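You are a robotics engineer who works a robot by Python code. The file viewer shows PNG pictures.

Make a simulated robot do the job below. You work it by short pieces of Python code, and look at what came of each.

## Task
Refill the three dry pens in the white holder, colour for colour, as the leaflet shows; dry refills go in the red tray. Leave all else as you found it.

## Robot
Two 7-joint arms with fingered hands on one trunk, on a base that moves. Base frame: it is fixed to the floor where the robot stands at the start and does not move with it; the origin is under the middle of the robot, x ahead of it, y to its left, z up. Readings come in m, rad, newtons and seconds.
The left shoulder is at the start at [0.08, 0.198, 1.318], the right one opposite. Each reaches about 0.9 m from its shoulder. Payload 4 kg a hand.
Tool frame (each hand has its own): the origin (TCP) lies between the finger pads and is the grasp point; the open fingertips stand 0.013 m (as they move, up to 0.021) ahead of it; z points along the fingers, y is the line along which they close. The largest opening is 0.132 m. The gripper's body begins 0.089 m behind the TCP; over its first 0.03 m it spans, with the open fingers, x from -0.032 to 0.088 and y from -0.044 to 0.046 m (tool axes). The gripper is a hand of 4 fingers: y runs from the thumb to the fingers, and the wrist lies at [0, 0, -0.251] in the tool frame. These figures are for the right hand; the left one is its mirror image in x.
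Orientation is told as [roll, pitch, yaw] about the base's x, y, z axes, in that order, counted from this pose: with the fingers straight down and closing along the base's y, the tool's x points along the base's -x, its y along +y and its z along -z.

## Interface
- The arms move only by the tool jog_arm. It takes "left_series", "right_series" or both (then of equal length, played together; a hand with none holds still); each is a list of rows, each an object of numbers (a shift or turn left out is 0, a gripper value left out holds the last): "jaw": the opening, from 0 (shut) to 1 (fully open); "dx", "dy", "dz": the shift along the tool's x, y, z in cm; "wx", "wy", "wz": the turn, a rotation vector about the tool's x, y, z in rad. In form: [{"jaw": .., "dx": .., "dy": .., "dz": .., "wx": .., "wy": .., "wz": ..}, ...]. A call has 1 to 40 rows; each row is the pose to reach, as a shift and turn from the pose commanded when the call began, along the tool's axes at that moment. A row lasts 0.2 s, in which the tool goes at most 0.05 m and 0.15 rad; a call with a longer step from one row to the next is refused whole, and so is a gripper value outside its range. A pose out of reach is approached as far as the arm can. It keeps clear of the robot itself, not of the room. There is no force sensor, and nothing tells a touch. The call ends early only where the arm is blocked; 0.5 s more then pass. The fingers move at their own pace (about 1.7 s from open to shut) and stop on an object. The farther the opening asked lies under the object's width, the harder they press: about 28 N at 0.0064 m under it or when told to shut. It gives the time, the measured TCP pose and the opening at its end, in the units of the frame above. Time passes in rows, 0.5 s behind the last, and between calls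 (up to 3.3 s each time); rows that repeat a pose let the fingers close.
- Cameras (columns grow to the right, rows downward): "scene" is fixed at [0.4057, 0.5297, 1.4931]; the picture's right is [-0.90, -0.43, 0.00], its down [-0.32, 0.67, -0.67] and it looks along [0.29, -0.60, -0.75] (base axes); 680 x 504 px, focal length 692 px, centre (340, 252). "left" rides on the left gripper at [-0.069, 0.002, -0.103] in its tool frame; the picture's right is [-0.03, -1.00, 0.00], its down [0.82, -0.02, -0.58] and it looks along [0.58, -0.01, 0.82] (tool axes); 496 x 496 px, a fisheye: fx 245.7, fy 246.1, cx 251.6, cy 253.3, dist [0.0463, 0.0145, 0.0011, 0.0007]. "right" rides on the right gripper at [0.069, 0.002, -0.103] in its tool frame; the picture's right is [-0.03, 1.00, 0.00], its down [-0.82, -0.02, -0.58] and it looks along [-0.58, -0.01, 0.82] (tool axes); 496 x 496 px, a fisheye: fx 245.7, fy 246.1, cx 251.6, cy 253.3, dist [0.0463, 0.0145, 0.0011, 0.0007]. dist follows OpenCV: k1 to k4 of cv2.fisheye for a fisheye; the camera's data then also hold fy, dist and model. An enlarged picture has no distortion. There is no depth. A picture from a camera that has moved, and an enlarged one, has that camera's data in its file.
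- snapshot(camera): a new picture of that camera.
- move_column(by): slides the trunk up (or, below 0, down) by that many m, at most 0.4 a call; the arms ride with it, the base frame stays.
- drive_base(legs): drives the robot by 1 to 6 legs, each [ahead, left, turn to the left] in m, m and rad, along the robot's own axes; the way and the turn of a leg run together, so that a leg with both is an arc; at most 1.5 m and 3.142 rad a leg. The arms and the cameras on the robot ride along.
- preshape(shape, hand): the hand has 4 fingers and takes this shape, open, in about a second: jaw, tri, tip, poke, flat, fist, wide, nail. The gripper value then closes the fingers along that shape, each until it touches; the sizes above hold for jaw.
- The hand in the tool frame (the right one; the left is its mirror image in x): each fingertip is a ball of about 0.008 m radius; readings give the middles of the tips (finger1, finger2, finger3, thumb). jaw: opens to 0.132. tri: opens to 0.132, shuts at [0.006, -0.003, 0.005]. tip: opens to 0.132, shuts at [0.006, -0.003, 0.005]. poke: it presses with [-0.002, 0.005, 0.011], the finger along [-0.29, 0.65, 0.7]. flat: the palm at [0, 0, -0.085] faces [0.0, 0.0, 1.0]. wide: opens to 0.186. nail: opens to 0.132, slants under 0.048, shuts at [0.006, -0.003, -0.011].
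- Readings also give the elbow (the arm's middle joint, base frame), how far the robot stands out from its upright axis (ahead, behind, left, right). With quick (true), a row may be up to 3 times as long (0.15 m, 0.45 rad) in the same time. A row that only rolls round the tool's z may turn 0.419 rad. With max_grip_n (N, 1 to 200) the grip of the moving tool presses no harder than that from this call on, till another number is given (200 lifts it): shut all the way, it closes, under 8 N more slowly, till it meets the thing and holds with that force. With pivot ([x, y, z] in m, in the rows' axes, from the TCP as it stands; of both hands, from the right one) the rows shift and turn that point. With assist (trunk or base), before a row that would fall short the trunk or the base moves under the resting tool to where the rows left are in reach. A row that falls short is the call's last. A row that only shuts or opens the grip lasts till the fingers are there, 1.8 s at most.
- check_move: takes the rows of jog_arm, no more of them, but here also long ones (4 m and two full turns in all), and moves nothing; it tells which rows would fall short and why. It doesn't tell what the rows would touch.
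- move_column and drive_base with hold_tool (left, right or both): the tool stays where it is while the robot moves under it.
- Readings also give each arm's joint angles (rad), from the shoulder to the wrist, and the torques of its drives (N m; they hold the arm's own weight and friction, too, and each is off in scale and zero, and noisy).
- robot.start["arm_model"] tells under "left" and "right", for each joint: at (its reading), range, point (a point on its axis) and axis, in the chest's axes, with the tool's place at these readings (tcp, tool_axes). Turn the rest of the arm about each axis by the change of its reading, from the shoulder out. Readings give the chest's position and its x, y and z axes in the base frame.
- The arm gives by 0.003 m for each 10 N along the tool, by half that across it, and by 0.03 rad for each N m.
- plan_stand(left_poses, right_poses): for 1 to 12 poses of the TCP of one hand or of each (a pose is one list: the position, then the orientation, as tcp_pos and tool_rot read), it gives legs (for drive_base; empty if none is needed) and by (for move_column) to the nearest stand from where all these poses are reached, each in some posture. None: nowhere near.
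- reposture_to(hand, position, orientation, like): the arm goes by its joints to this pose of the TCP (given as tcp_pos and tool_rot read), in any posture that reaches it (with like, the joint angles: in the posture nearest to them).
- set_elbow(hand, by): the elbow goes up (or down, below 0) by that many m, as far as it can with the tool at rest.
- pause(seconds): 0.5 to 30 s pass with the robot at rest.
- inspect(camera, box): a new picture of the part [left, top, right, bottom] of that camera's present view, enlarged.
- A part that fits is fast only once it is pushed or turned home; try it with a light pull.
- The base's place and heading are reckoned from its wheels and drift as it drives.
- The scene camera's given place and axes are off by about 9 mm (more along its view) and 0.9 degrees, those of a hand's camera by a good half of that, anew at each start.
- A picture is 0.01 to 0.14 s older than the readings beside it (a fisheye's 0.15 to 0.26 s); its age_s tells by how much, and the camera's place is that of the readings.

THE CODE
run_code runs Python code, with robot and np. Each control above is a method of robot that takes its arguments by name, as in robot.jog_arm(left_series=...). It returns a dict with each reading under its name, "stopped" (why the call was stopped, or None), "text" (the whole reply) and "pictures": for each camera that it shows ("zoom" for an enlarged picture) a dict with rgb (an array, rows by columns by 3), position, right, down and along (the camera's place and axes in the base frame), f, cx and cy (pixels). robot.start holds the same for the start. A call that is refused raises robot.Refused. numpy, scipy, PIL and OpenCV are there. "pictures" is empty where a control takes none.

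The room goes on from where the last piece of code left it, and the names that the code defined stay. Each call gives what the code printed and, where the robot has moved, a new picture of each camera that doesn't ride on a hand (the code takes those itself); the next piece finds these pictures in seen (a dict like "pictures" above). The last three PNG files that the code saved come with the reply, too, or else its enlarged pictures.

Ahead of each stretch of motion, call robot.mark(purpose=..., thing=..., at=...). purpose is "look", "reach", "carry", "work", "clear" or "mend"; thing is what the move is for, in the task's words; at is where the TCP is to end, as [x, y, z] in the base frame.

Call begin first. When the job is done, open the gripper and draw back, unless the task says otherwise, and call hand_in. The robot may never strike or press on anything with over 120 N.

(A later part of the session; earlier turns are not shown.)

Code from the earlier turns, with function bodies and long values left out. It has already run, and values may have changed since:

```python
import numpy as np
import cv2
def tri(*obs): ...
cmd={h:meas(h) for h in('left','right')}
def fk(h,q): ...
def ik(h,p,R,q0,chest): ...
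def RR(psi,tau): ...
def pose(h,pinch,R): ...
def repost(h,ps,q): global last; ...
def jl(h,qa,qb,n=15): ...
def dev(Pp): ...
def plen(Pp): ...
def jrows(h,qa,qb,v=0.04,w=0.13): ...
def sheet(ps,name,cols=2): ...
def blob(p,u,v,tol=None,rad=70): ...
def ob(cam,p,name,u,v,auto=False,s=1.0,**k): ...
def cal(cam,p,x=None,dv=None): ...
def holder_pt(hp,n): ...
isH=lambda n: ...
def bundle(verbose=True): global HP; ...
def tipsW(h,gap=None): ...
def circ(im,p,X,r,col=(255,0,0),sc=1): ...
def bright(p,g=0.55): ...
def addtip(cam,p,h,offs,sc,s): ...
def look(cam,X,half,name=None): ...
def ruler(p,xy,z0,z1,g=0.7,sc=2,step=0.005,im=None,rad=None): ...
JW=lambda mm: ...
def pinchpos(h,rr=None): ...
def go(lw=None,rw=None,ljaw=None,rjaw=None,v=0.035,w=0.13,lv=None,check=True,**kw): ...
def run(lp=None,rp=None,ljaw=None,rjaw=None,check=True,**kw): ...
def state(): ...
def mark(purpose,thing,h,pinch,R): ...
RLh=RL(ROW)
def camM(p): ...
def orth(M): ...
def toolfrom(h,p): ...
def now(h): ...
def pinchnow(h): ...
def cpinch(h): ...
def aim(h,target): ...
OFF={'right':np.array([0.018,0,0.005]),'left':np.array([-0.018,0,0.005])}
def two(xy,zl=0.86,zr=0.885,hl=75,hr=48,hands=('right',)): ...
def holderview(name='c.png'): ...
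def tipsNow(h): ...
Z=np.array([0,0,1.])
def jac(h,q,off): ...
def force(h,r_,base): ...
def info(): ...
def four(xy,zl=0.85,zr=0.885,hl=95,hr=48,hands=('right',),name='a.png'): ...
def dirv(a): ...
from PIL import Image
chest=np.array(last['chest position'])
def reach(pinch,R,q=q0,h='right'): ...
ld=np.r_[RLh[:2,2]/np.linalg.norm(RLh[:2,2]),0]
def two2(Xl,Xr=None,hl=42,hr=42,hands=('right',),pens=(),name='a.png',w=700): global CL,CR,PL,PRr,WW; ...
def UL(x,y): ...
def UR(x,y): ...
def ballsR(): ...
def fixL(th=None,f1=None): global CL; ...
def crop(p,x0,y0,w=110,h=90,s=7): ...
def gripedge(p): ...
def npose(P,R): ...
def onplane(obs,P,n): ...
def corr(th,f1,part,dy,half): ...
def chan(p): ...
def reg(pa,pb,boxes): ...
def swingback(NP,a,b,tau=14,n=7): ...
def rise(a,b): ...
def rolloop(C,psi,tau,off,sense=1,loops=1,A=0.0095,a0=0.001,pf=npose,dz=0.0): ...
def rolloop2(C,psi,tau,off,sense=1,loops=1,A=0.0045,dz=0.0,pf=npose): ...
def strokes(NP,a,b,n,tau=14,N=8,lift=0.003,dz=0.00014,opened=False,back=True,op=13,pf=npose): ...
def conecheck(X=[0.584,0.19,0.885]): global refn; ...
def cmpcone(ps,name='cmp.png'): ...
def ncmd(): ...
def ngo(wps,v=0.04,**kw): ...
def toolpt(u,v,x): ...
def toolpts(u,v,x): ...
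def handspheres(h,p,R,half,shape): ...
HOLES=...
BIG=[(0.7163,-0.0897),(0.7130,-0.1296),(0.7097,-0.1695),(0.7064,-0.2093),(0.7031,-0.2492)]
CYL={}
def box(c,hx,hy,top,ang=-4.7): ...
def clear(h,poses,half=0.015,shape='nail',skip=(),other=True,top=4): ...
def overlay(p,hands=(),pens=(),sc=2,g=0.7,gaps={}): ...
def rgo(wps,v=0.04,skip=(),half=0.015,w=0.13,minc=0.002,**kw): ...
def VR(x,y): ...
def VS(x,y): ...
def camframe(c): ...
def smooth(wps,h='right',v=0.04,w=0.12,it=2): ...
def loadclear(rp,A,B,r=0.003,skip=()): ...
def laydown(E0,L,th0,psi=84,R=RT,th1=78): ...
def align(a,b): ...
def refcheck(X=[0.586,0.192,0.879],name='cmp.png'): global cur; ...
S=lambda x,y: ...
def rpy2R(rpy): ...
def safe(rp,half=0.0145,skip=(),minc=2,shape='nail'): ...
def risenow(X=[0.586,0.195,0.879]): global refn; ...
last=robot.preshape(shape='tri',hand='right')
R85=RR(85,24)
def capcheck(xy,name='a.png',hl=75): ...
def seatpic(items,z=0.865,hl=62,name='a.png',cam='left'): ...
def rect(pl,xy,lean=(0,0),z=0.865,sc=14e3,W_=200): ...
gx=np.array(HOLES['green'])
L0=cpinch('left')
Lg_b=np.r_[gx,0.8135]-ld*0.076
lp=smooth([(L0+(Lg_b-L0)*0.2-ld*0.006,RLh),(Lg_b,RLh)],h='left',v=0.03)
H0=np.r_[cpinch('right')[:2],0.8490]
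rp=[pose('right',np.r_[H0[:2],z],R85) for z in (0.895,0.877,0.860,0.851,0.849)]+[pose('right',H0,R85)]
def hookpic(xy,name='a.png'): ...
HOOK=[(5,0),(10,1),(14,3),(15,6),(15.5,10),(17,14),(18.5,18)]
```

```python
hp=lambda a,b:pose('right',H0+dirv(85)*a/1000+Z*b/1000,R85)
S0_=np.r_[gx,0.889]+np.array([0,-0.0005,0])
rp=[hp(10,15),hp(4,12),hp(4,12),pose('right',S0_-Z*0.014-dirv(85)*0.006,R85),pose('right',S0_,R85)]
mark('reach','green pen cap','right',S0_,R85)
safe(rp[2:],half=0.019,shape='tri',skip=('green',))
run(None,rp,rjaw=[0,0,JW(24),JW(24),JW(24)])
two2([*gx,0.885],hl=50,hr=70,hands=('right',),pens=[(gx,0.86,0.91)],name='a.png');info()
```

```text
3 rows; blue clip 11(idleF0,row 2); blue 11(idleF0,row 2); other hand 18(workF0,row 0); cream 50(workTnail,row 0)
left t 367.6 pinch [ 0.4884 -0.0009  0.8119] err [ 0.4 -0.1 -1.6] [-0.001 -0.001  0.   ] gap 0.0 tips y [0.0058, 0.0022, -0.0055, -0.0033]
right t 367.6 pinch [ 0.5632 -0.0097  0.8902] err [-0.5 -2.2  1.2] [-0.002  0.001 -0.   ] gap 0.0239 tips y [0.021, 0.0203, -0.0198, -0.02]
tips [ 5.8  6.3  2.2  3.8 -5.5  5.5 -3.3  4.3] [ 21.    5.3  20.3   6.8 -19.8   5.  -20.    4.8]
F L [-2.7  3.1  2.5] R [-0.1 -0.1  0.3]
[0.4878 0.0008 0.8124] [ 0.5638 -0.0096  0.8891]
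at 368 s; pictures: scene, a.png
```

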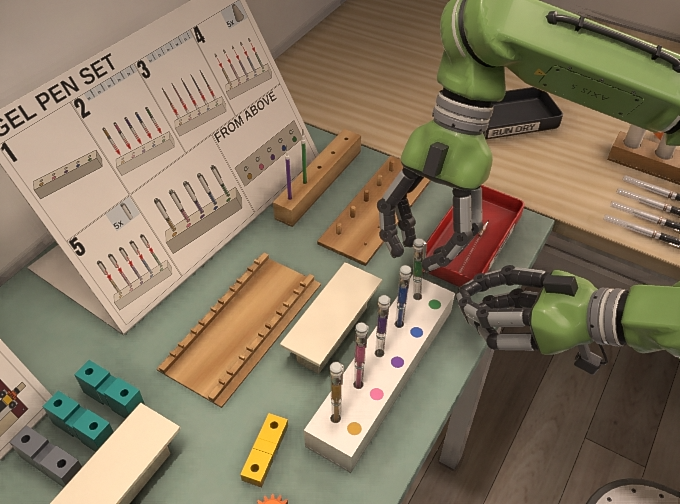

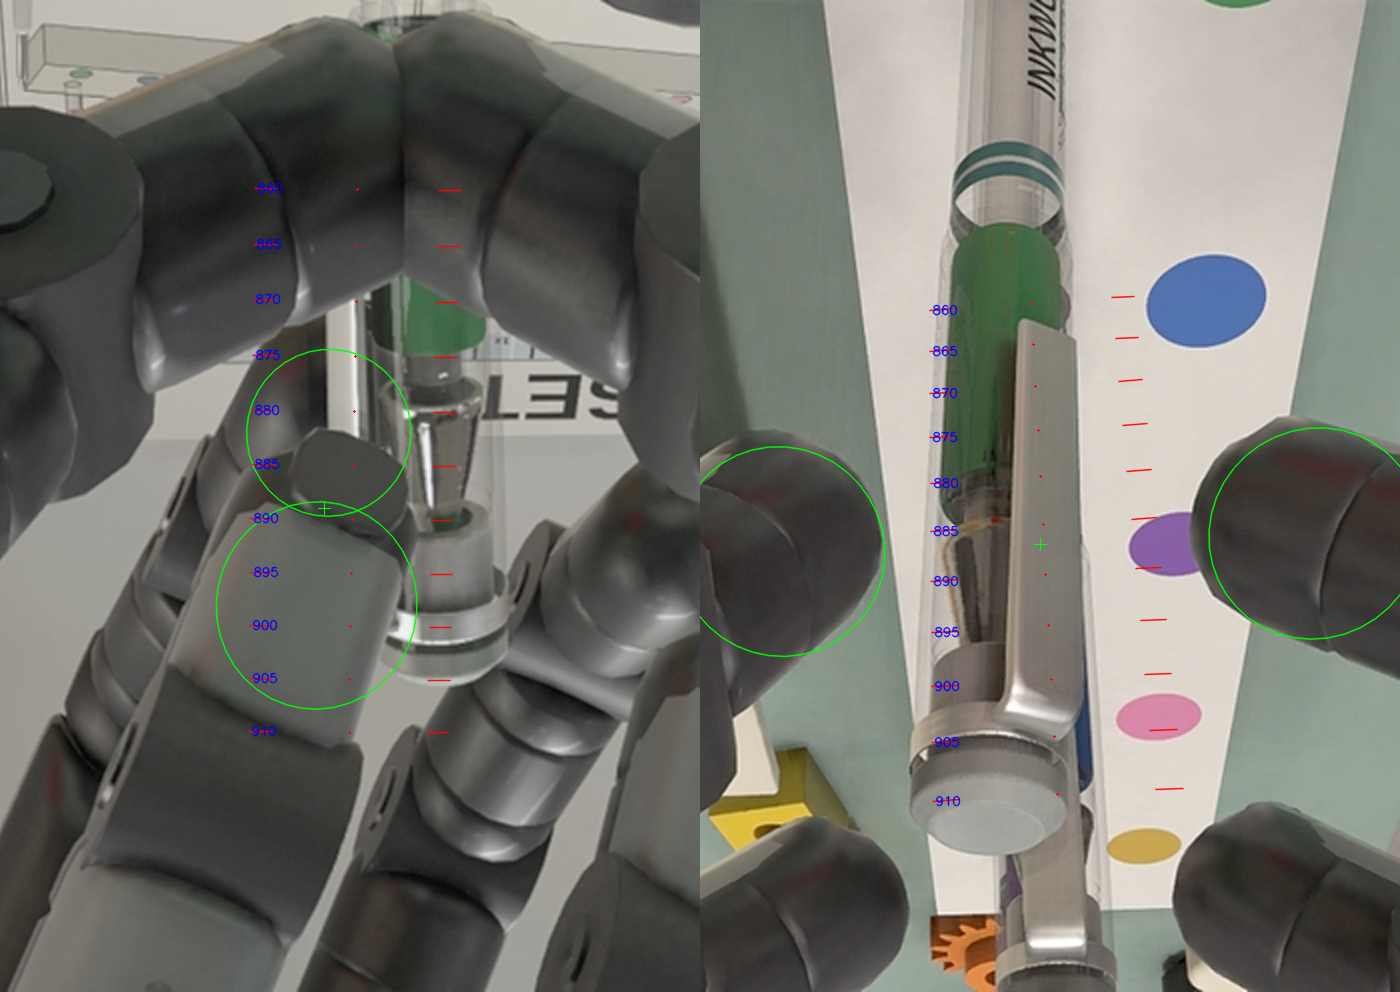

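```python
Tc,res=tri(UL(445,655),UR(988,820));print(Tc,res)
Bm,res2=tri(UL(320,508),UR(1036,535));print(Bm,res2,cpinch('right'))
lean=(Tc[:2]-gx)/(Tc[2]-0.78);print(lean)
pl=look('left',[*Tc[:2],0.865],70)
Image.fromarray(rect(pl,gx+lean*0.085,lean)).save('a.png')
```

```text
[0.5699 0.0016 0.9059] [0.0008, 0.0008]
[ 0.564  -0.0101  0.889 ] [0.0003, 0.0003] [ 0.5637 -0.0075  0.889 ]
[0.0491 0.0685]
at 368 s; pictures: a.png
```

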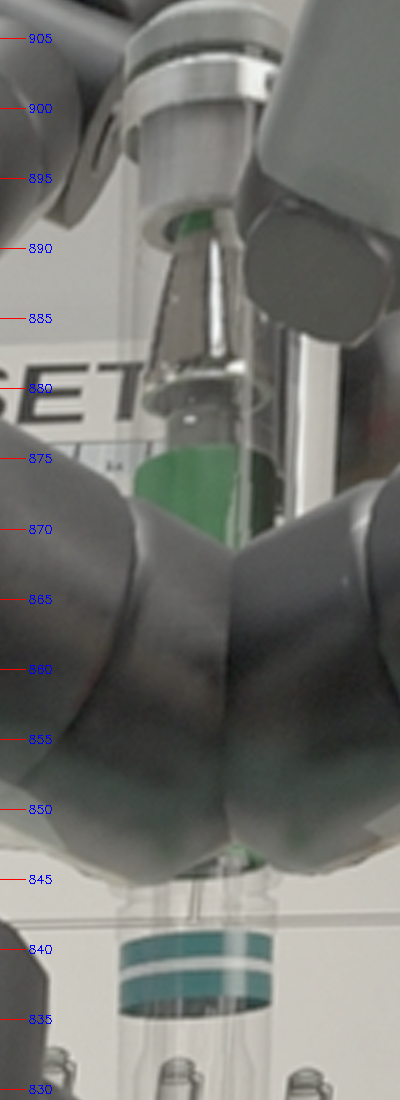

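```python
PICS={}
def rimpic(xy,key,cam='left',z=0.843,hl=14):
    p=look(cam,[*xy,z],hl);PICS[key]=p
    o=rect(p,xy,z=z,sc=50e3,W_=400)[250:950].copy();cv2.putText(o,key,(300,25),0,0.8,(255,0,0),2);return o
PICS['green loose']=pl
a=rimpic(gx+lean*0.063,'green loose rim')
b=robot.snapshot(camera='left')['pictures']['left']
Image.fromarray(np.hstack([a,cv2.resize(bright(b,0.6),(700,700))])).save('a.png')
```

```text
at 368 s; pictures: a.png
```

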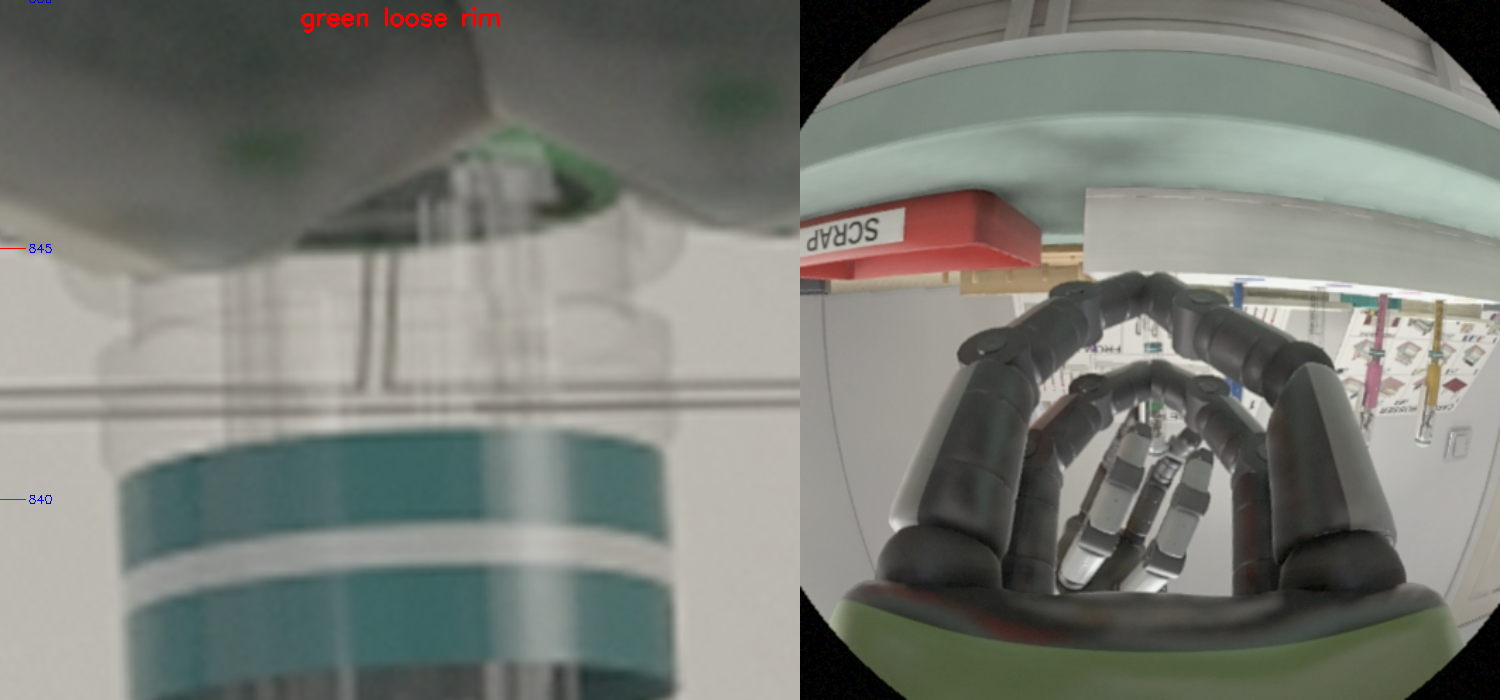

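```python
ox=np.array([0.5797,0.193])
r1=np.hstack([rimpic(HOLES['pink'],'pink rim',hl=8),rimpic(ox,'orange rim',hl=8)])
r2=np.hstack([rimpic(HOLES['pink'],'pink cone',z=0.885,hl=12),rimpic(ox,'orange cone',z=0.885,hl=12)])
def two_rect(keys,xys,z,sc,W_=300):
    return np.hstack([rect(PICS[k],xy,z=z,sc=sc,W_=W_)[150:1050] for k,xy in zip(keys,xys)])
for k,xy in (('pink top',HOLES['pink']),('orange top',ox)): PICS[k]=look('left',[*xy,0.885],24)
Image.fromarray(r1).save('a.png')
Image.fromarray(two_rect(['pink top','orange top'],[HOLES['pink'],ox],0.886,24e3)).save('b.png')
```

```text
at 368 s; pictures: a.png, b.png
```

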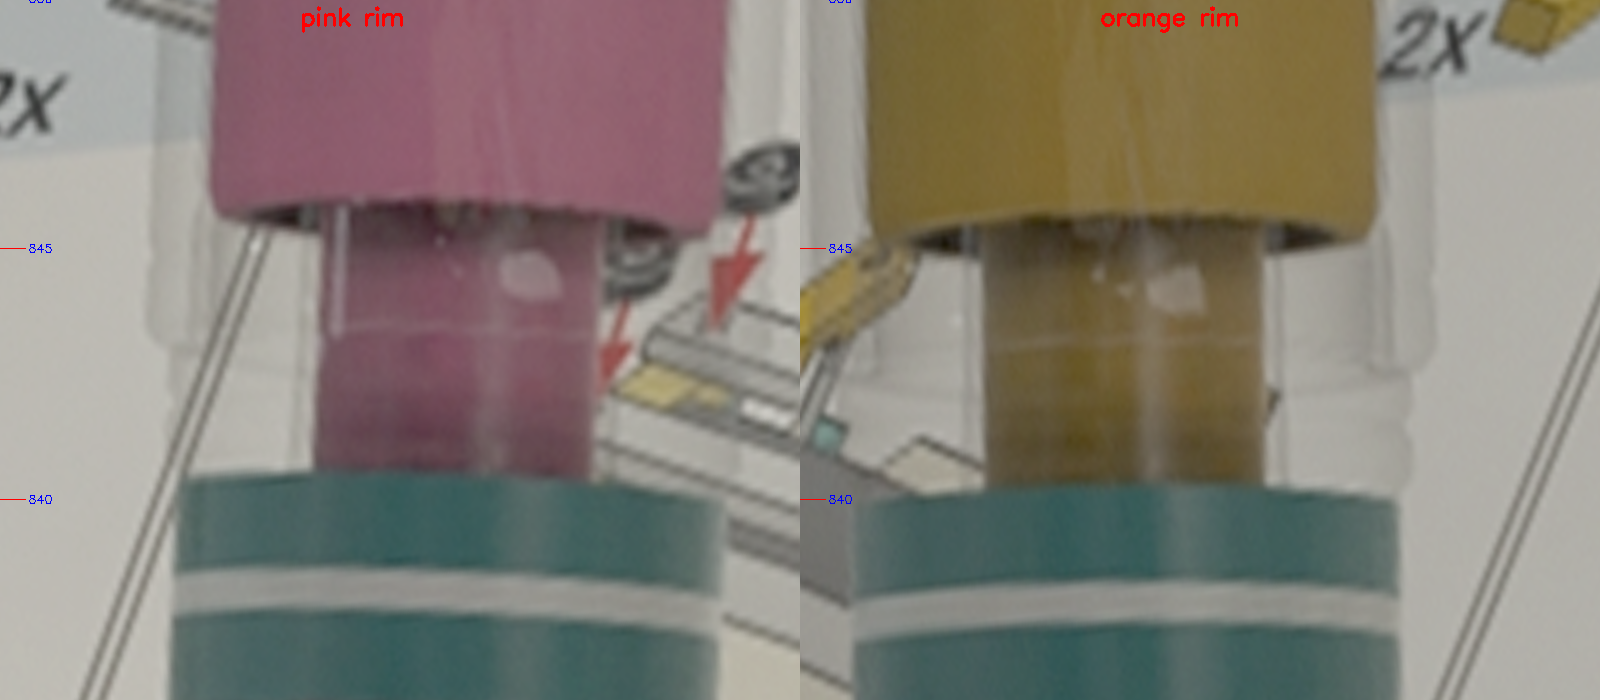

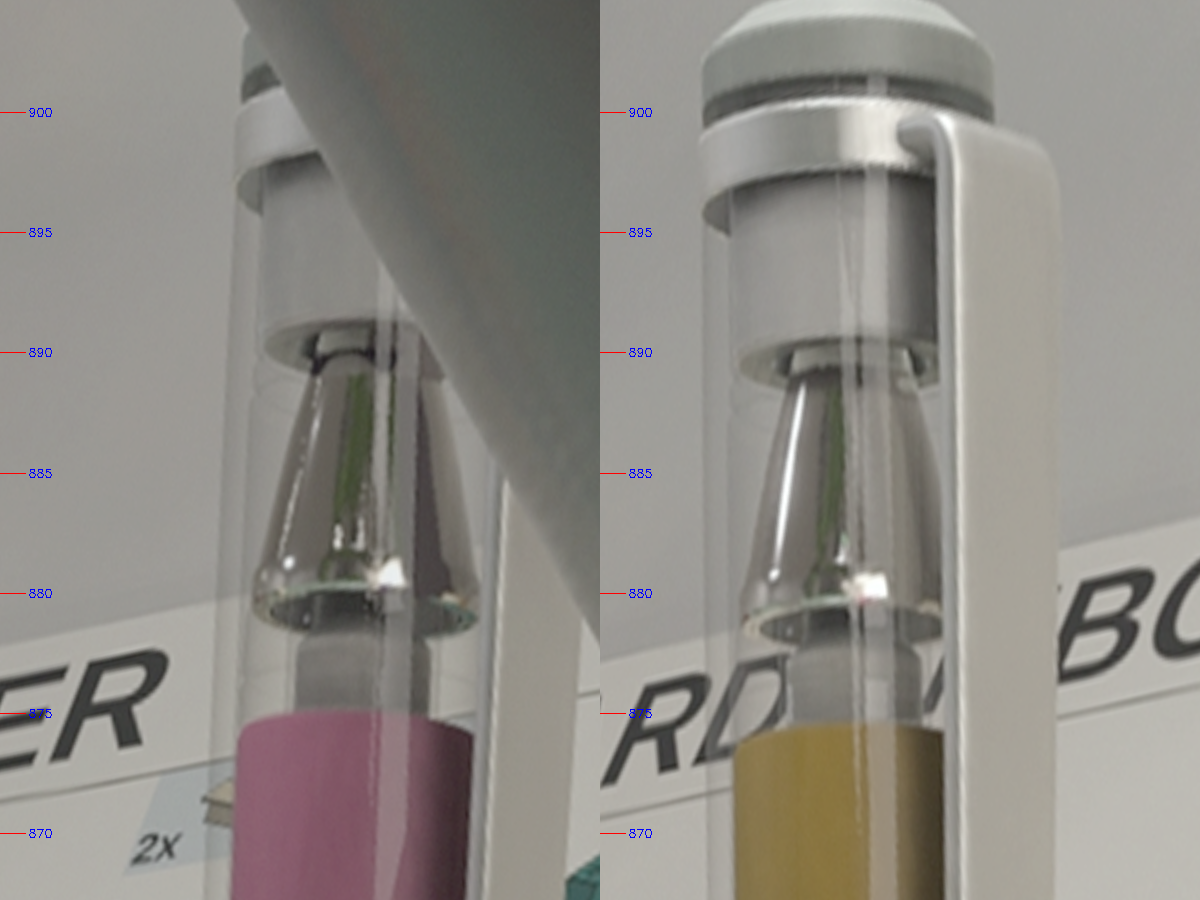

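```python
RG=RR(58,38)
ax_c=np.r_[gx+lean*0.109,0.889]
G=cpinch('right')+ax_c-Bm-np.array([0,0.001,0])
rp=smooth([(G,RG)],v=0.02)
safe(rp,half=0.02,shape='tri',skip=('green',));print(clear('right',rp[-1:],0.007,shape='tri',skip=('green',)))
run(None,rp,rjaw=JW(24))
two2(ax_c,hl=50,hr=70,hands=('right',),name='a.png');info()
```

```text
6 rows; blue -2(idleFnail,row 4); blue clip 0(idleFnail,row 4); purple clip 39(idleFnail,row 5); other hand 40(workF0,row 3)
Traceback (most recent call last):
  File "code220", line 6, in <module>
    safe(rp,half=0.02,shape='tri',skip=('green',));print(clear('right',rp[-1:],0.007,shape='tri',skip=('green',)))
    ~~~~^^^^^^^^^^^^^^^^^^^^^^^^^^^^^^^^^^^^^^^^^^
  File "code194", line 4, in safe
    if float(c.split('(')[0].split()[-1])<minc: raise RuntimeError('too close')
                                                ^^^^^^^^^^^^^^^^^^^^^^^^^^^^^^^
RuntimeError: too close
at 368 s; pictures: none, as the robot has not moved
```

```python
for tau in (24,38,45,50):
    s=''
    for psi in (30,40,50,58,70,85,95):
        R=RR(psi,tau);P=ax_c+Z*0.002
        cs_=[float(clear('right',[pose('right',P,R)],hf,shape='tri',skip=('green',),top=1).split('(')[0].split()[-1]) for hf in (0.019,0.012,0.006)]
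        s+='%3d:%3d '%(psi,min(cs_))
    print(tau,s)
```

```text
24  30:  3  40: -1  50: -4  58: -5  70: -5  85: -5  95: -4 
38  30:  7  40:  5  50:  2  58:  1  70:  2  85:  4  95:  4 
45  30:  9  40:  8  50:  5  58:  5  70:  6  85:  8  95:  8 
50  30:  9  40: 10  50:  8  58:  7  70:  9  85: 11  95: 11
at 368 s; pictures: none, as the robot has not moved
```

```python
RG=RR(58,45);ax_c=np.r_[gx+lean*0.111,0.891]
P0_=cpinch('right');G=P0_+ax_c-Bm-np.array([0,0.0012,0])
rp=smooth([(P0_+(G-P0_)*0.3+Z*0.001,RR(76,38)),(G,RG)],v=0.02)
safe(rp,half=0.02,shape='tri',skip=('green',));print(clear('right',rp[-1:],0.007,shape='tri',skip=('green',)))
run(None,rp,rjaw=JW(24))
two2(ax_c,hl=50,hr=70,hands=('right',),name='a.png');info()
```

```text
7 rows; blue 4(idleFnail,row 5); blue clip 6(idleFnail,row 4); other hand 41(workF0,row 4); purple clip 43(idleFnail,row 6)
blue 10(idleFnail,row 0); blue clip 11(idleFnail,row 0); other hand 48(workF0,row 0); purple clip 50(idleFnail,row 0)
left t 369.3 pinch [ 0.4885 -0.0011  0.8119] err [ 0.5 -0.3 -1.6] [-0.001 -0.001  0.   ] gap 0.0 tips y [0.0058, 0.0022, -0.0055, -0.0033]
right t 369.3 pinch [0.5678 0.0016 0.8913] err [-1.  -0.4  0.3] [-0.002  0.    -0.001] gap 0.0239 tips y [0.021, 0.0203, -0.0198, -0.02]
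tips [ 5.8  6.3  2.2  3.8 -5.5  5.5 -3.3  4.3] [ 21.    5.3  20.3   6.8 -19.8   5.  -20.    4.8]
F L [-1.8  2.9  1.9] R [ 1.1  1.5 -1.5]
[0.4878 0.0006 0.8124] [0.5691 0.0018 0.8928]
at 369 s; pictures: scene, a.png
```

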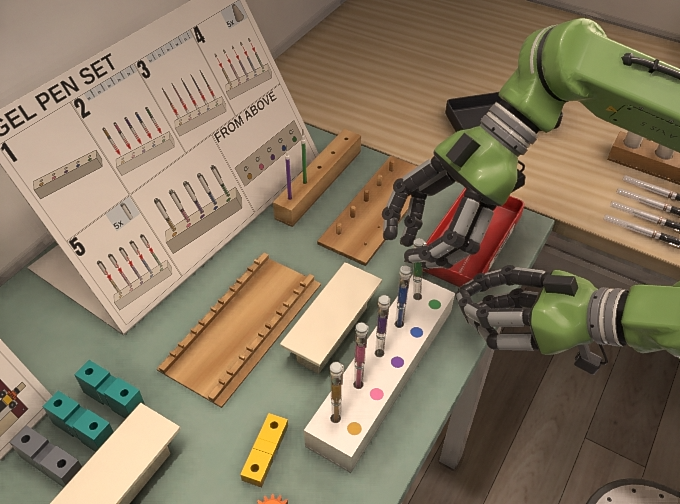

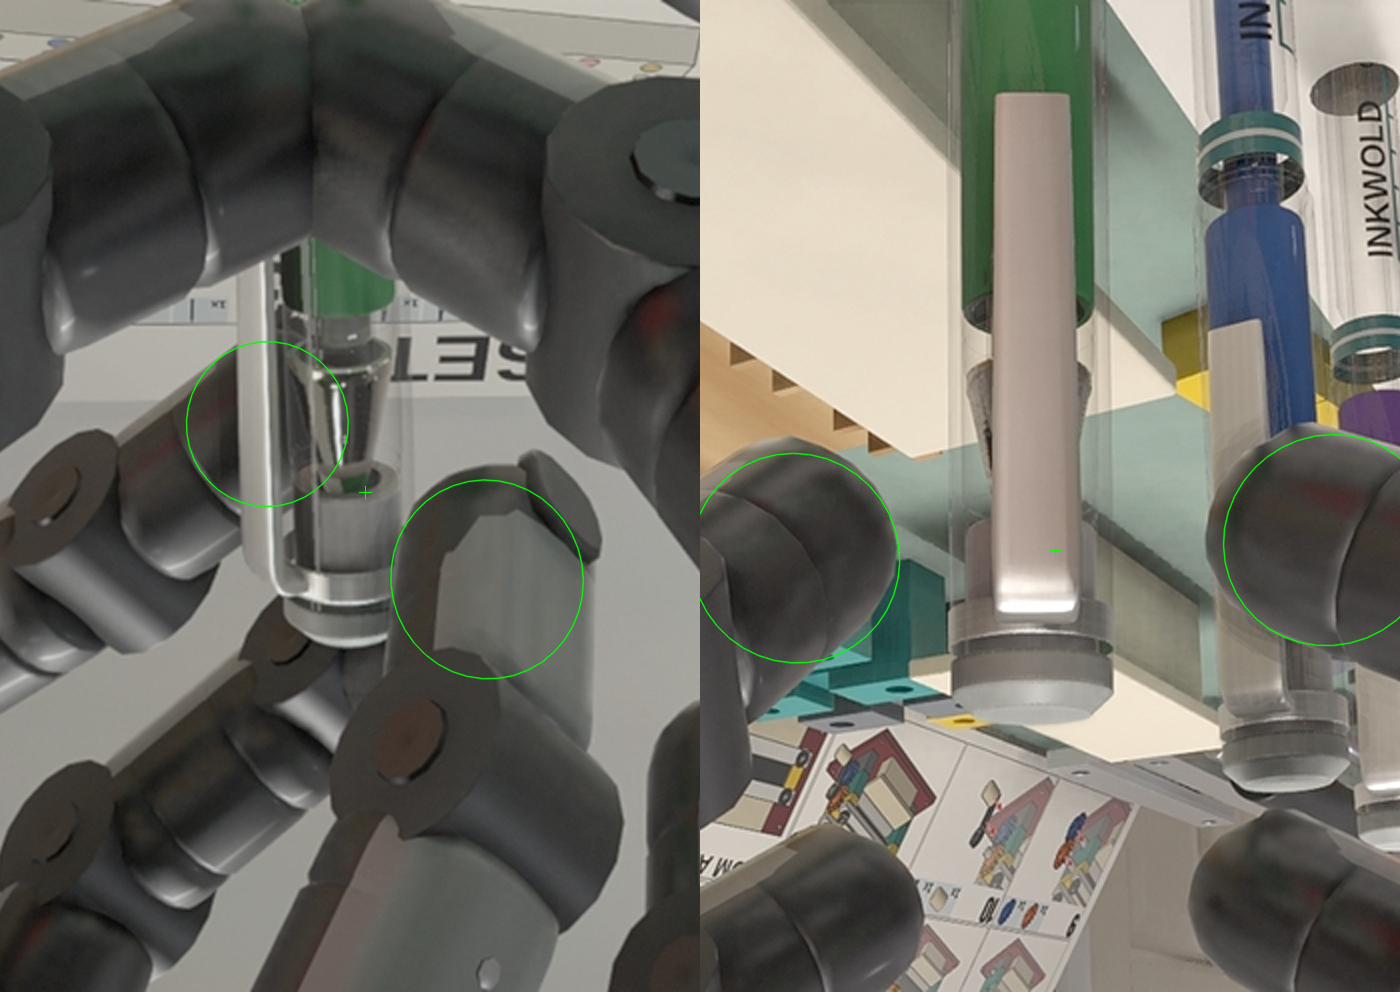

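```python
G=cpinch('right')-dirv(58)*0.0011
axg=np.r_[lean,1.]
mark('carry','green pen cap to a peg','right',[0.7163,-0.0897,0.8145],RR(35,45))
rp=[pose('right',G,RG)]*2+[pose('right',G+axg*z,RG) for z in (0.004,0.014,0.03,0.046,0.06,0.066)]
run(None,rp,rjaw=[JW(24),0],max_grip_n=2)
two2(np.r_[gx+lean*0.13,0.915],np.r_[gx+lean*0.15,0.93],hl=70,hr=90,hands=('right',),name='a.png');info()
```

```text
left t 371.9 pinch [ 0.4885 -0.0011  0.8119] err [ 0.5 -0.3 -1.6] [-0.001 -0.001  0.   ] gap 0.0 tips y [0.0058, 0.0022, -0.0055, -0.0033]
right t 371.9 pinch [0.5717 0.006  0.9581] err [0.3 0.5 1. ] [-0.005  0.003  0.001] gap 0.0013 tips y [0.0131, 0.0067, -0.0073, -0.0102]
tips [ 5.8  6.3  2.2  3.8 -5.5  5.5 -3.3  4.3] [ 13.1   5.8   6.7   5.6  -7.3   4.6 -10.2   5.2]
F L [-3.1  3.4  2.8] R [ 0.6  1.6 -1.3]
[0.4878 0.0006 0.8124] [0.571  0.0048 0.9582]
at 372 s; pictures: scene, a.png
```

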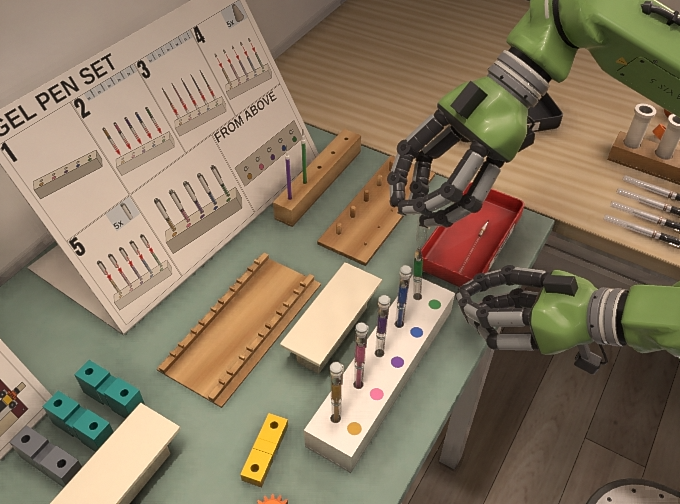

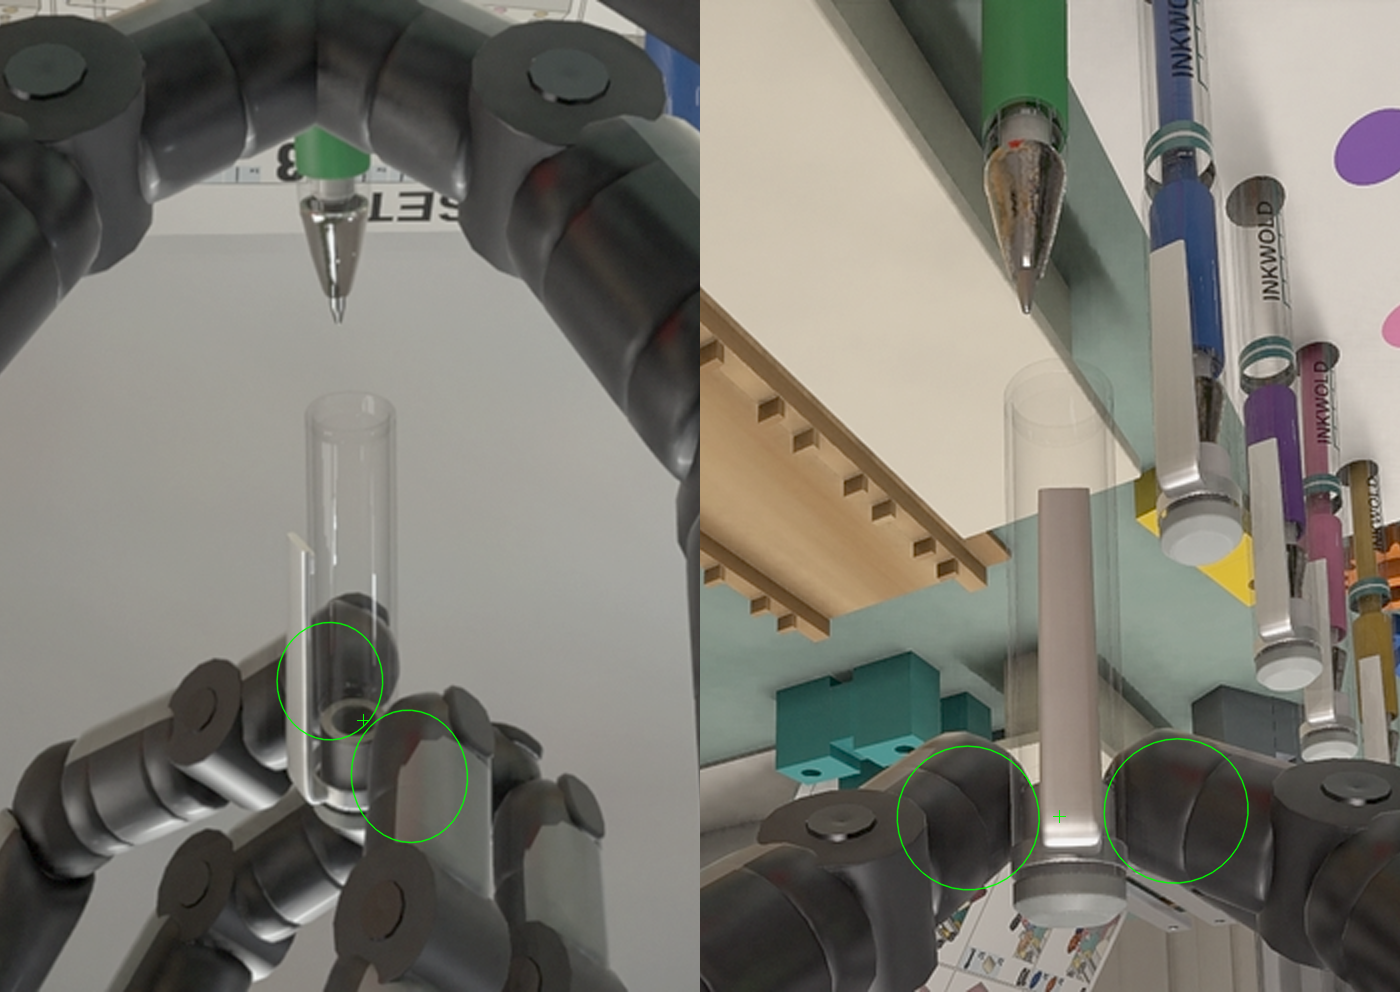

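```python
Cm,res=tri(UL(351,413),UR(1057,395));Cp,res2=tri(UL(348,718),UR(1067,800));print(Cm,res,Cp,res2)
t,R=now('right');Cmt=R.T@(Cm-t);print('mouth-pinch',Cm-pinchnow('right'),'axis',(Cp-Cm)/np.linalg.norm(Cp-Cm))
RP=RR(35,45)
Rr=RP@cmd['right'][1].T
RP=align(Rr@(Cp-Cm),Z)@RP
pegP=np.r_[BIG[0],0.789]
tgt=pegP+Z*0.006-RP@(Cmt-OFF['right']);print(tgt)
Pr=cpinch('right')
rp=smooth([(Pr+[0.04,-0.025,0.01],RR(52,45)),(tgt+Z*0.07,RP),(tgt,RP)],v=0.035)
safe(rp,half=0.013,shape='tri',skip=('green',));print(loadclear(rp,OFF['right'],Cmt,0.007,skip=('green','green clip','P0')))
Lj=np.r_[gx,0.8135]-ld*0.020
L0=cpinch('left');Lpre=Lj-ld*0.014+np.array([0,0.003,0])
lp=[pose('left',L0+(Lpre-L0)*u,RLh) for u in (0,0.05,0.2,0.4,0.6,0.8,0.95,1)]
run(lp,rp,rjaw=0)
pr=look('right',pegP+Z*0.005,40);a=overlay(pr,())
p=look('scene',pegP+Z*0.01,25);b=overlay(p,())
pl=look('left',[*gx,0.855],60);c=overlay(pl,(),[(gx,0.83,0.9)])
Image.fromarray(np.hstack([a[:,196:796],b[:992,380:980],c[:,196:796]])).save('a.png')
```

```text
[0.5674 0.002  0.9091] [0.0003, 0.0003] [0.569  0.0029 0.9571] [0.0003, 0.0003]
mouth-pinch [-0.0036 -0.0028 -0.0491] axis [0.0347 0.0189 0.9992]
[ 0.7186 -0.0888  0.8443]
9 rows; new purple 39(idleT0,row 8); new green 43(idleT1,row 8); P0 46(workFnail,row 8); P1 54(workT0,row 8)
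[('board', 18, 8), ('table', 28, 8), ('P1', 30, 8), ('blue clip', 34, 0)]
left t 374.1 pinch [ 0.5306 -0.0016  0.8124] err [ 0.8 -0.4 -1.1] [-0.001 -0.001  0.   ] gap 0.0 tips y [0.0058, 0.0022, -0.0055, -0.0033]
right t 374.1 pinch [ 0.7187 -0.0906  0.8445] err [ 0.1 -1.8  0.3] [0.002 0.001 0.002] gap 0.0013 tips y [0.0131, 0.0067, -0.0079, -0.0102]
at 374 s; pictures: scene, a.png
```

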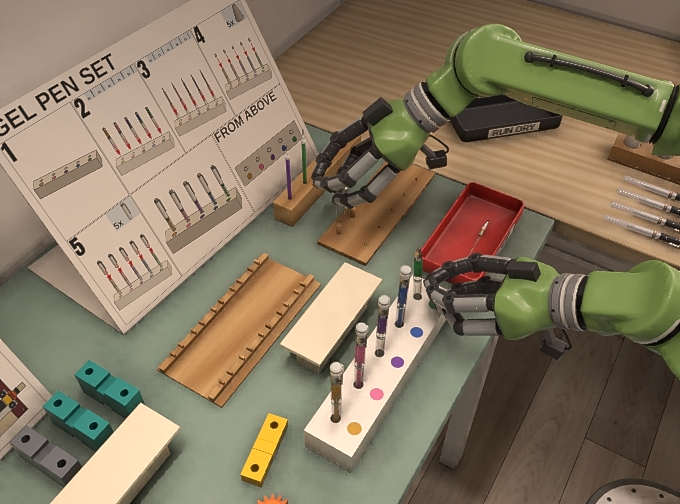

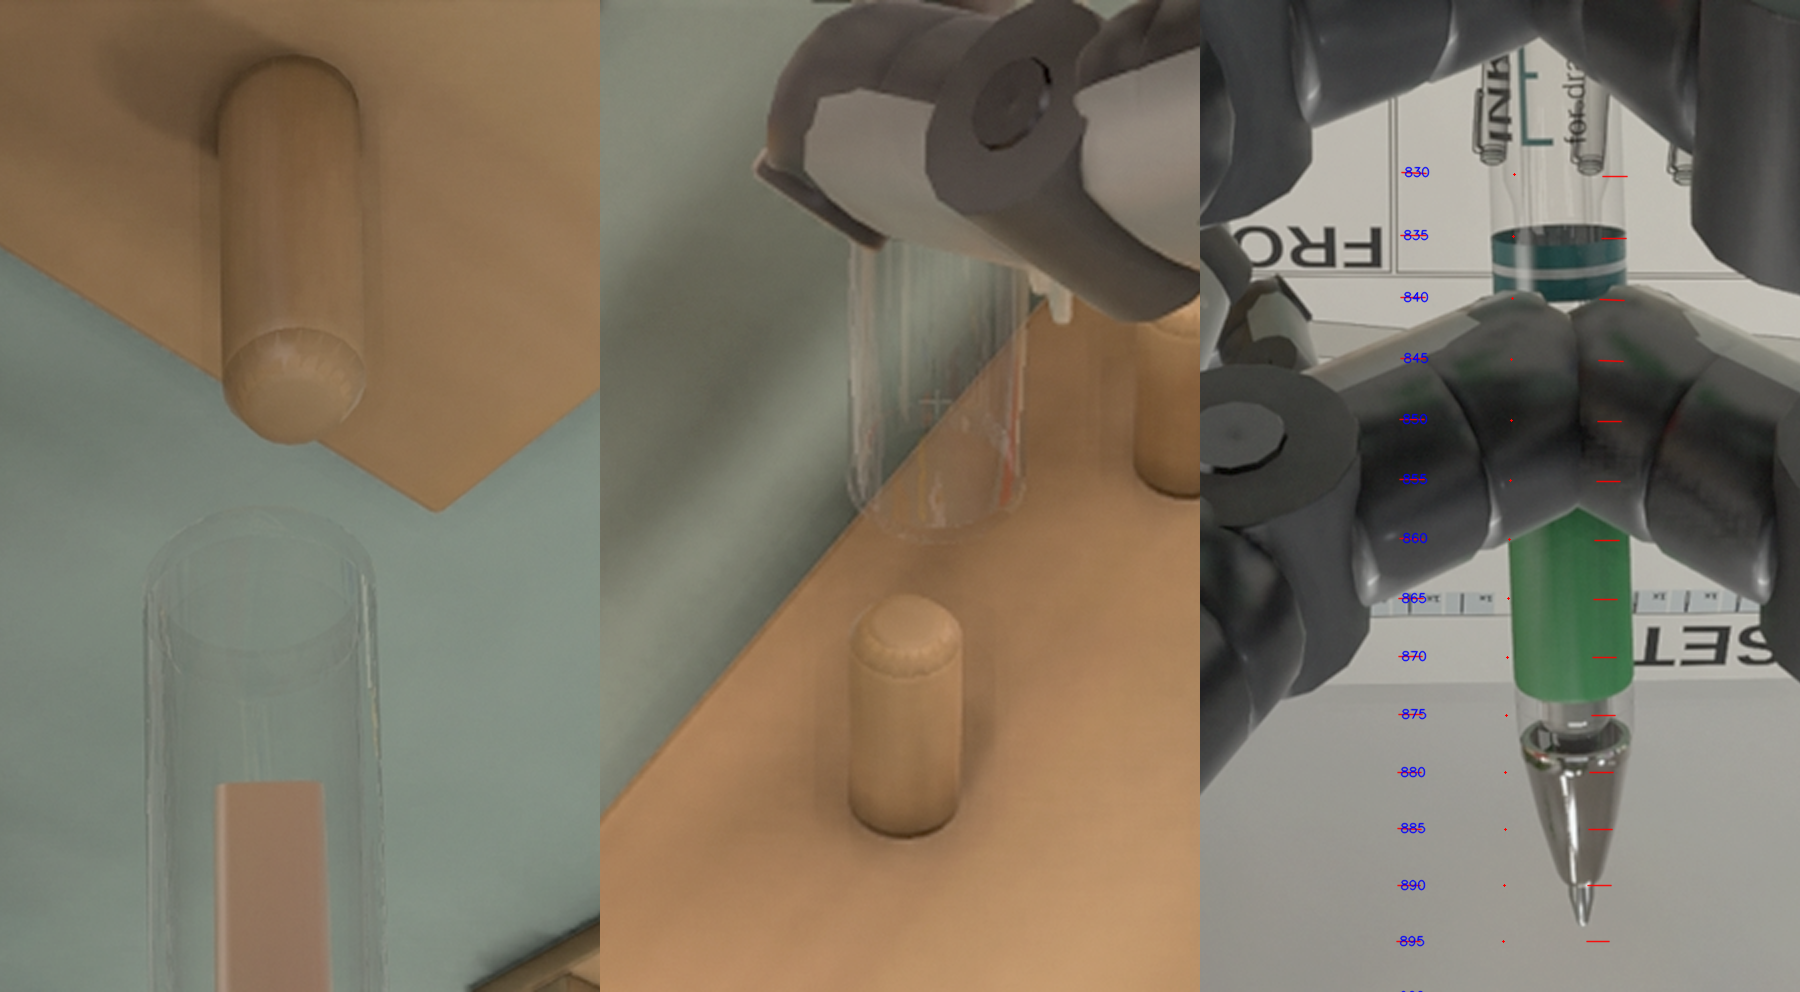

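```python
cr=cal('right',pr);cs=cal('scene',p)
A=lambda x,y:(cr,(x+196)/2,y/2);B_=lambda x,y:(cs,(x-600+380)/2,y/2)
Cm,r1=tri(A(261,577),B_(937,485));Pg,r2=tri(A(294,400),B_(906,622));print(Cm,r1,Pg,r2,(Cm-Pg)*1000)
P1=cpinch('right')-np.r_[(Cm-Pg)[:2],0]
drop=Cm[2]-Pg[2]+0.0195
rp=[pose('right',P1-Z*z,RP) for z in (0.001,0.005,0.011,0.018,drop-0.003,drop)]
L0=cpinch('left');Lj=np.r_[gx,0.8135]-ld*0.020-np.array([0,0.001,0])
lp=[pose('left',L0+ld*a+np.array([0,b,0]),RLh) for a,b in ((0.003,0),(0.007,0),(0.010,-0.001),(0.012,-0.0025))]+[pose('left',Lj,RLh)]
BL=np.array(last['left_joint torques']);BR=np.array(last['right_joint torques'])
run(lp,rp,rjaw=0)
info();CAPPOSE=(cpinch('right').copy(),RP.copy())
p=look('scene',pegP+Z*0.01,30);b=overlay(p,())
pr=look('right',pegP+Z*0.005,60);a=overlay(pr,())
pl=look('left',[*gx,0.855],60);c=overlay(pl,(),[(gx,0.83,0.9)])
Image.fromarray(np.hstack([a[:,196:796],b[:992,380:980],c[:,196:796]])).save('a.png')
```

```text
[ 0.7153 -0.0931  0.7984] [0.0005, 0.0005] [ 0.7161 -0.0903  0.7867] [0.0008, 0.0008] [-0.7971 -2.7792 11.7623]
left t 375.6 pinch [ 0.537  -0.0048  0.8133] err [-6.9  1.6 -0.1] [ 0.001 -0.005  0.002] gap 0.0 tips y [0.0058, 0.0013, -0.0093, -0.006]
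right t 375.6 pinch [ 0.7181 -0.0863  0.8143] err [-1.4 -0.2  1.3] [-0.    -0.003  0.002] gap 0.0013 tips y [0.0131, 0.0067, -0.0079, -0.0102]
tips [ 5.8  6.3  1.3  2.  -9.3  5.9 -6.   5.1] [ 13.1   5.8   6.7   5.6  -7.9   4.1 -10.2   5.2]
F L [12.8 -1.7  0.6] R [ 0.1  0.1 -2.3]
[ 0.5377 -0.0038  0.8126] [ 0.7183 -0.0861  0.8165]
at 376 s; pictures: scene, a.png
```

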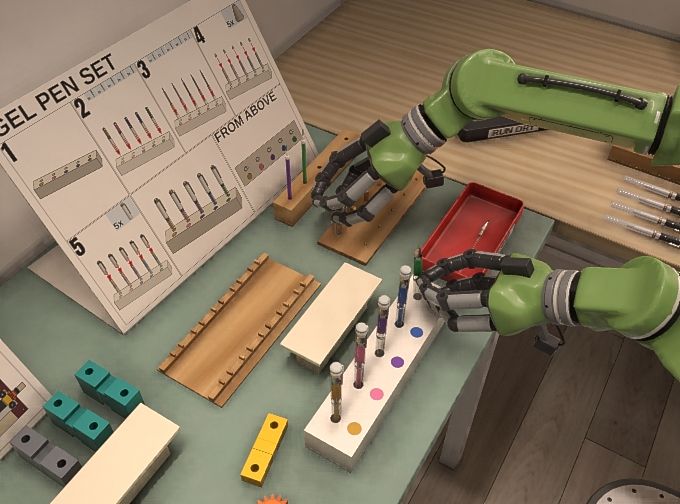

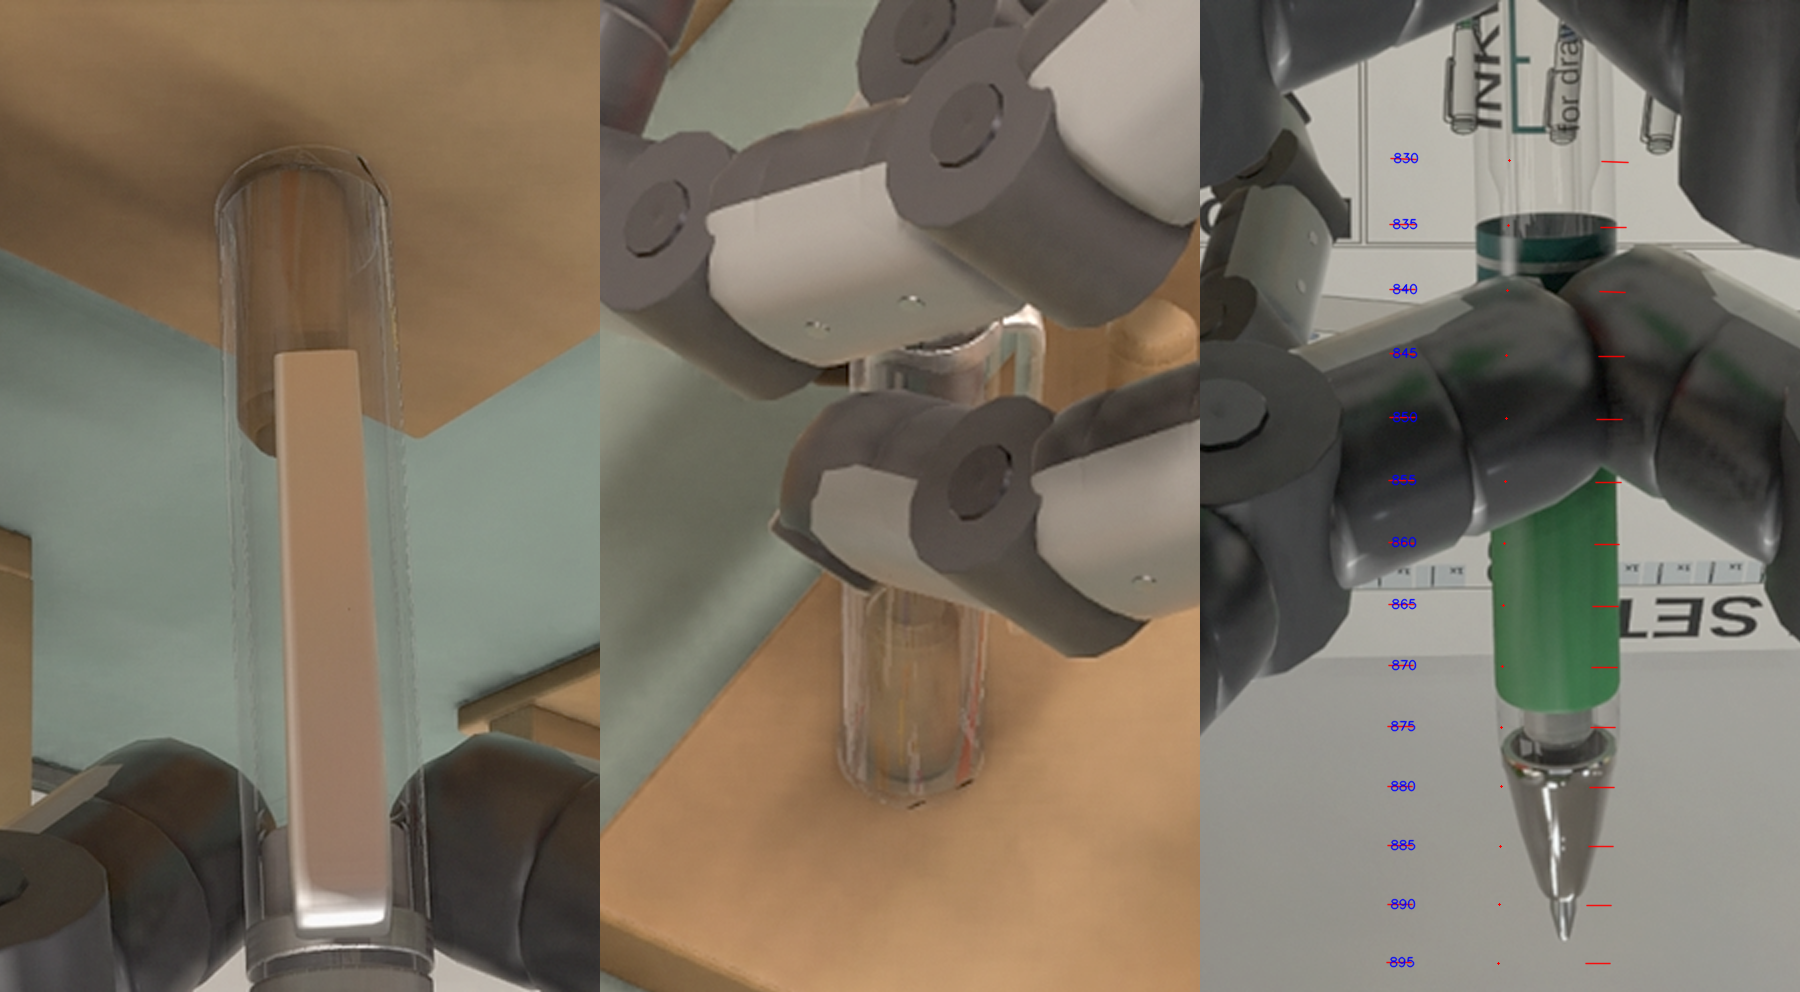

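```python
CYL['parked cap']=(np.array([0.7163,-0.0897]),0.0085,0.76,0.831)
def scan(NPx,skip,taus=(10,14,20,26,32,38,44,50),psis=range(-50,131,10),halves=(0.0148,0.009)):
    q=np.array(last['right_joint angles'])
    print('    '+''.join('%5d'%p for p in psis))
    for tau in taus:
        s=''
        for psi in psis:
            ps_=npose(NPx,RR(psi,tau))
            qq,e=ik('right',*ps_,q,chest)
            cs_=[clear('right',[ps_],hf,skip=skip,top=1) for hf in halves]
            c=min(cs_,key=lambda c:float(c.split('(')[0].split()[-1]))
            s+='%3d%s%s'%(float(c.split('(')[0].split()[-1]),c[0],'x' if e>0.002 else ' ')
        print('%3d '%tau+s)
print([k for k in last if 'chest' in k]);print(chest)
scan(np.array([0.5695,-0.006,0.881]),('green',))
```

```text
['chest position', 'chest axes']
[0.0019 0.0011 1.3131]
      -50  -40  -30  -20  -10    0   10   20   30   40   50   60   70   80   90  100  110  120  130
 10  18b  12b   5b  -1b  -7b  -9b  -4b   2b  -4b -12b -12b -10b  -6b  -4b  -1b  -2b  -5b  -8b -11b 
 14  17b  10b   4b  -3b  -8b  -9b  -3b   2b  -5b -10b -10b  -8b  -5b  -3b   0b  -1b  -4b  -7b  -9b 
 20  14b   7b   1b  -5b -10b  -8b  -1b   2b  -5b  -6b  -7b  -5b  -3b  -1b   1b   0b  -1b  -4b  -6b 
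 26  11b   4b  -2b  -7b -11b  -6b   0b   2b  -3b  -4b  -3b  -1b   0b   1b   3b   2b   0b   0b  -2b 
 32   9b   2b  -5b  -9b -11b -13o  -3o   2b  -1b  -1b   1b   3b   3b   4b   5b   5b   3b   4b   2b 
 38   6b  -1b  -8b -10b -18o -21o  -7o   3b   2b   2b   4b   6b   7b   8b   9b   8b   7b   7b   6b 
 44   4b  -4b -10b -18o -18o -22o -19o  -7o   4b   5b   8b  10b  11b  12b  13b  12b  11b  11b  10b 
 50   2b  -7b -12b -28o -24o -29o -32o -12o   2o   9b  12b  14b  15b  13o  13o  14o  14o  14o  13bx
at 376 s; pictures: none, as the robot has not moved
```

```python
Pr=cpinch('right');TG=40
NPg=np.array([0.5695,-0.006,0.8815])
Pup=np.array([0.572,-0.012,0.955])
robot.mark(purpose='clear',thing='green pen cap on its peg',at=list(map(float,pose('right',Pr+Z*0.05,RP)[0])))
rp=[cmd['right'],pose('right',Pr+Z*0.012,RP),pose('right',Pr+Z*0.035,RP)]
c0=cmd['right'];cmd['right']=rp[-1]
rp+=smooth([(Pr+Z*0.12+[-0.03,0.01,0],RR(38,43)),(Pup,RR(44,TG))]);cmd['right']=c0
safe(rp,half=0.02,shape='tri',skip=('parked cap','P0'));print(clear('right',rp[-1:],0.07,shape='tri'))
L0=cpinch('left');Lj=L0-ld*0.0015-np.array([0,0.0025,0])
lp=[cmd['left']]+[pose('left',L0+(Lj-L0)*u,RLh) for u in (0.3,0.7,1)]
run(lp,rp,rjaw=JW(24))
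robot.mark(purpose='reach',thing='green pen cone',at=list(map(float,npose(NPg,RR(44,TG))[0])))
last=robot.preshape(shape='nail',hand='right');OFF['right']=np.array([0.018,0,-0.011])
info()
two2([*gx,0.865],[0.569,-0.005,0.885],hl=60,hr=40,hands=(),pens=[(gx,0.83,0.9)],name='a.png')
p=look('scene',pegP+Z*0.01,30,'b.png')
```

```text
10 rows; P1 27(workT0,row 0); board 33(workFnail,row 0); new purple 34(idleT0,row 0); new green 39(idleT1,row 0)
other hand 43(workF1,row 0); blue 55(workFnail,row 0); blue clip 59(workFnail,row 0); green 67(workF0,row 0)
left t 379.7 pinch [ 0.5384 -0.0068  0.8125] err [-4.   2.  -0.9] [-0.    -0.005 -0.   ] gap 0.0 tips y [0.0058, -0.001, -0.0093, -0.006]
right t 379.7 pinch [ 0.5712 -0.0124  0.9541] err [-0.8 -0.3 -0.9] [-0.002  0.001 -0.003] gap 0.024 tips y [0.02, 0.0199, -0.0206, -0.0207]
tips [ 5.8  6.3 -1.   1.  -9.3  5.9 -6.   5.1] [ 73.6   6.3  72.4   6.1 -72.8   6.2 -71.5   6.3]
F L [ 7.7 -1.2  0.9] R [-0.6  0.1 -2.4]
[ 0.538  -0.0063  0.812 ] [ 0.5656 -0.018   0.9665]
at 381 s; pictures: scene, a.png, b.png
```

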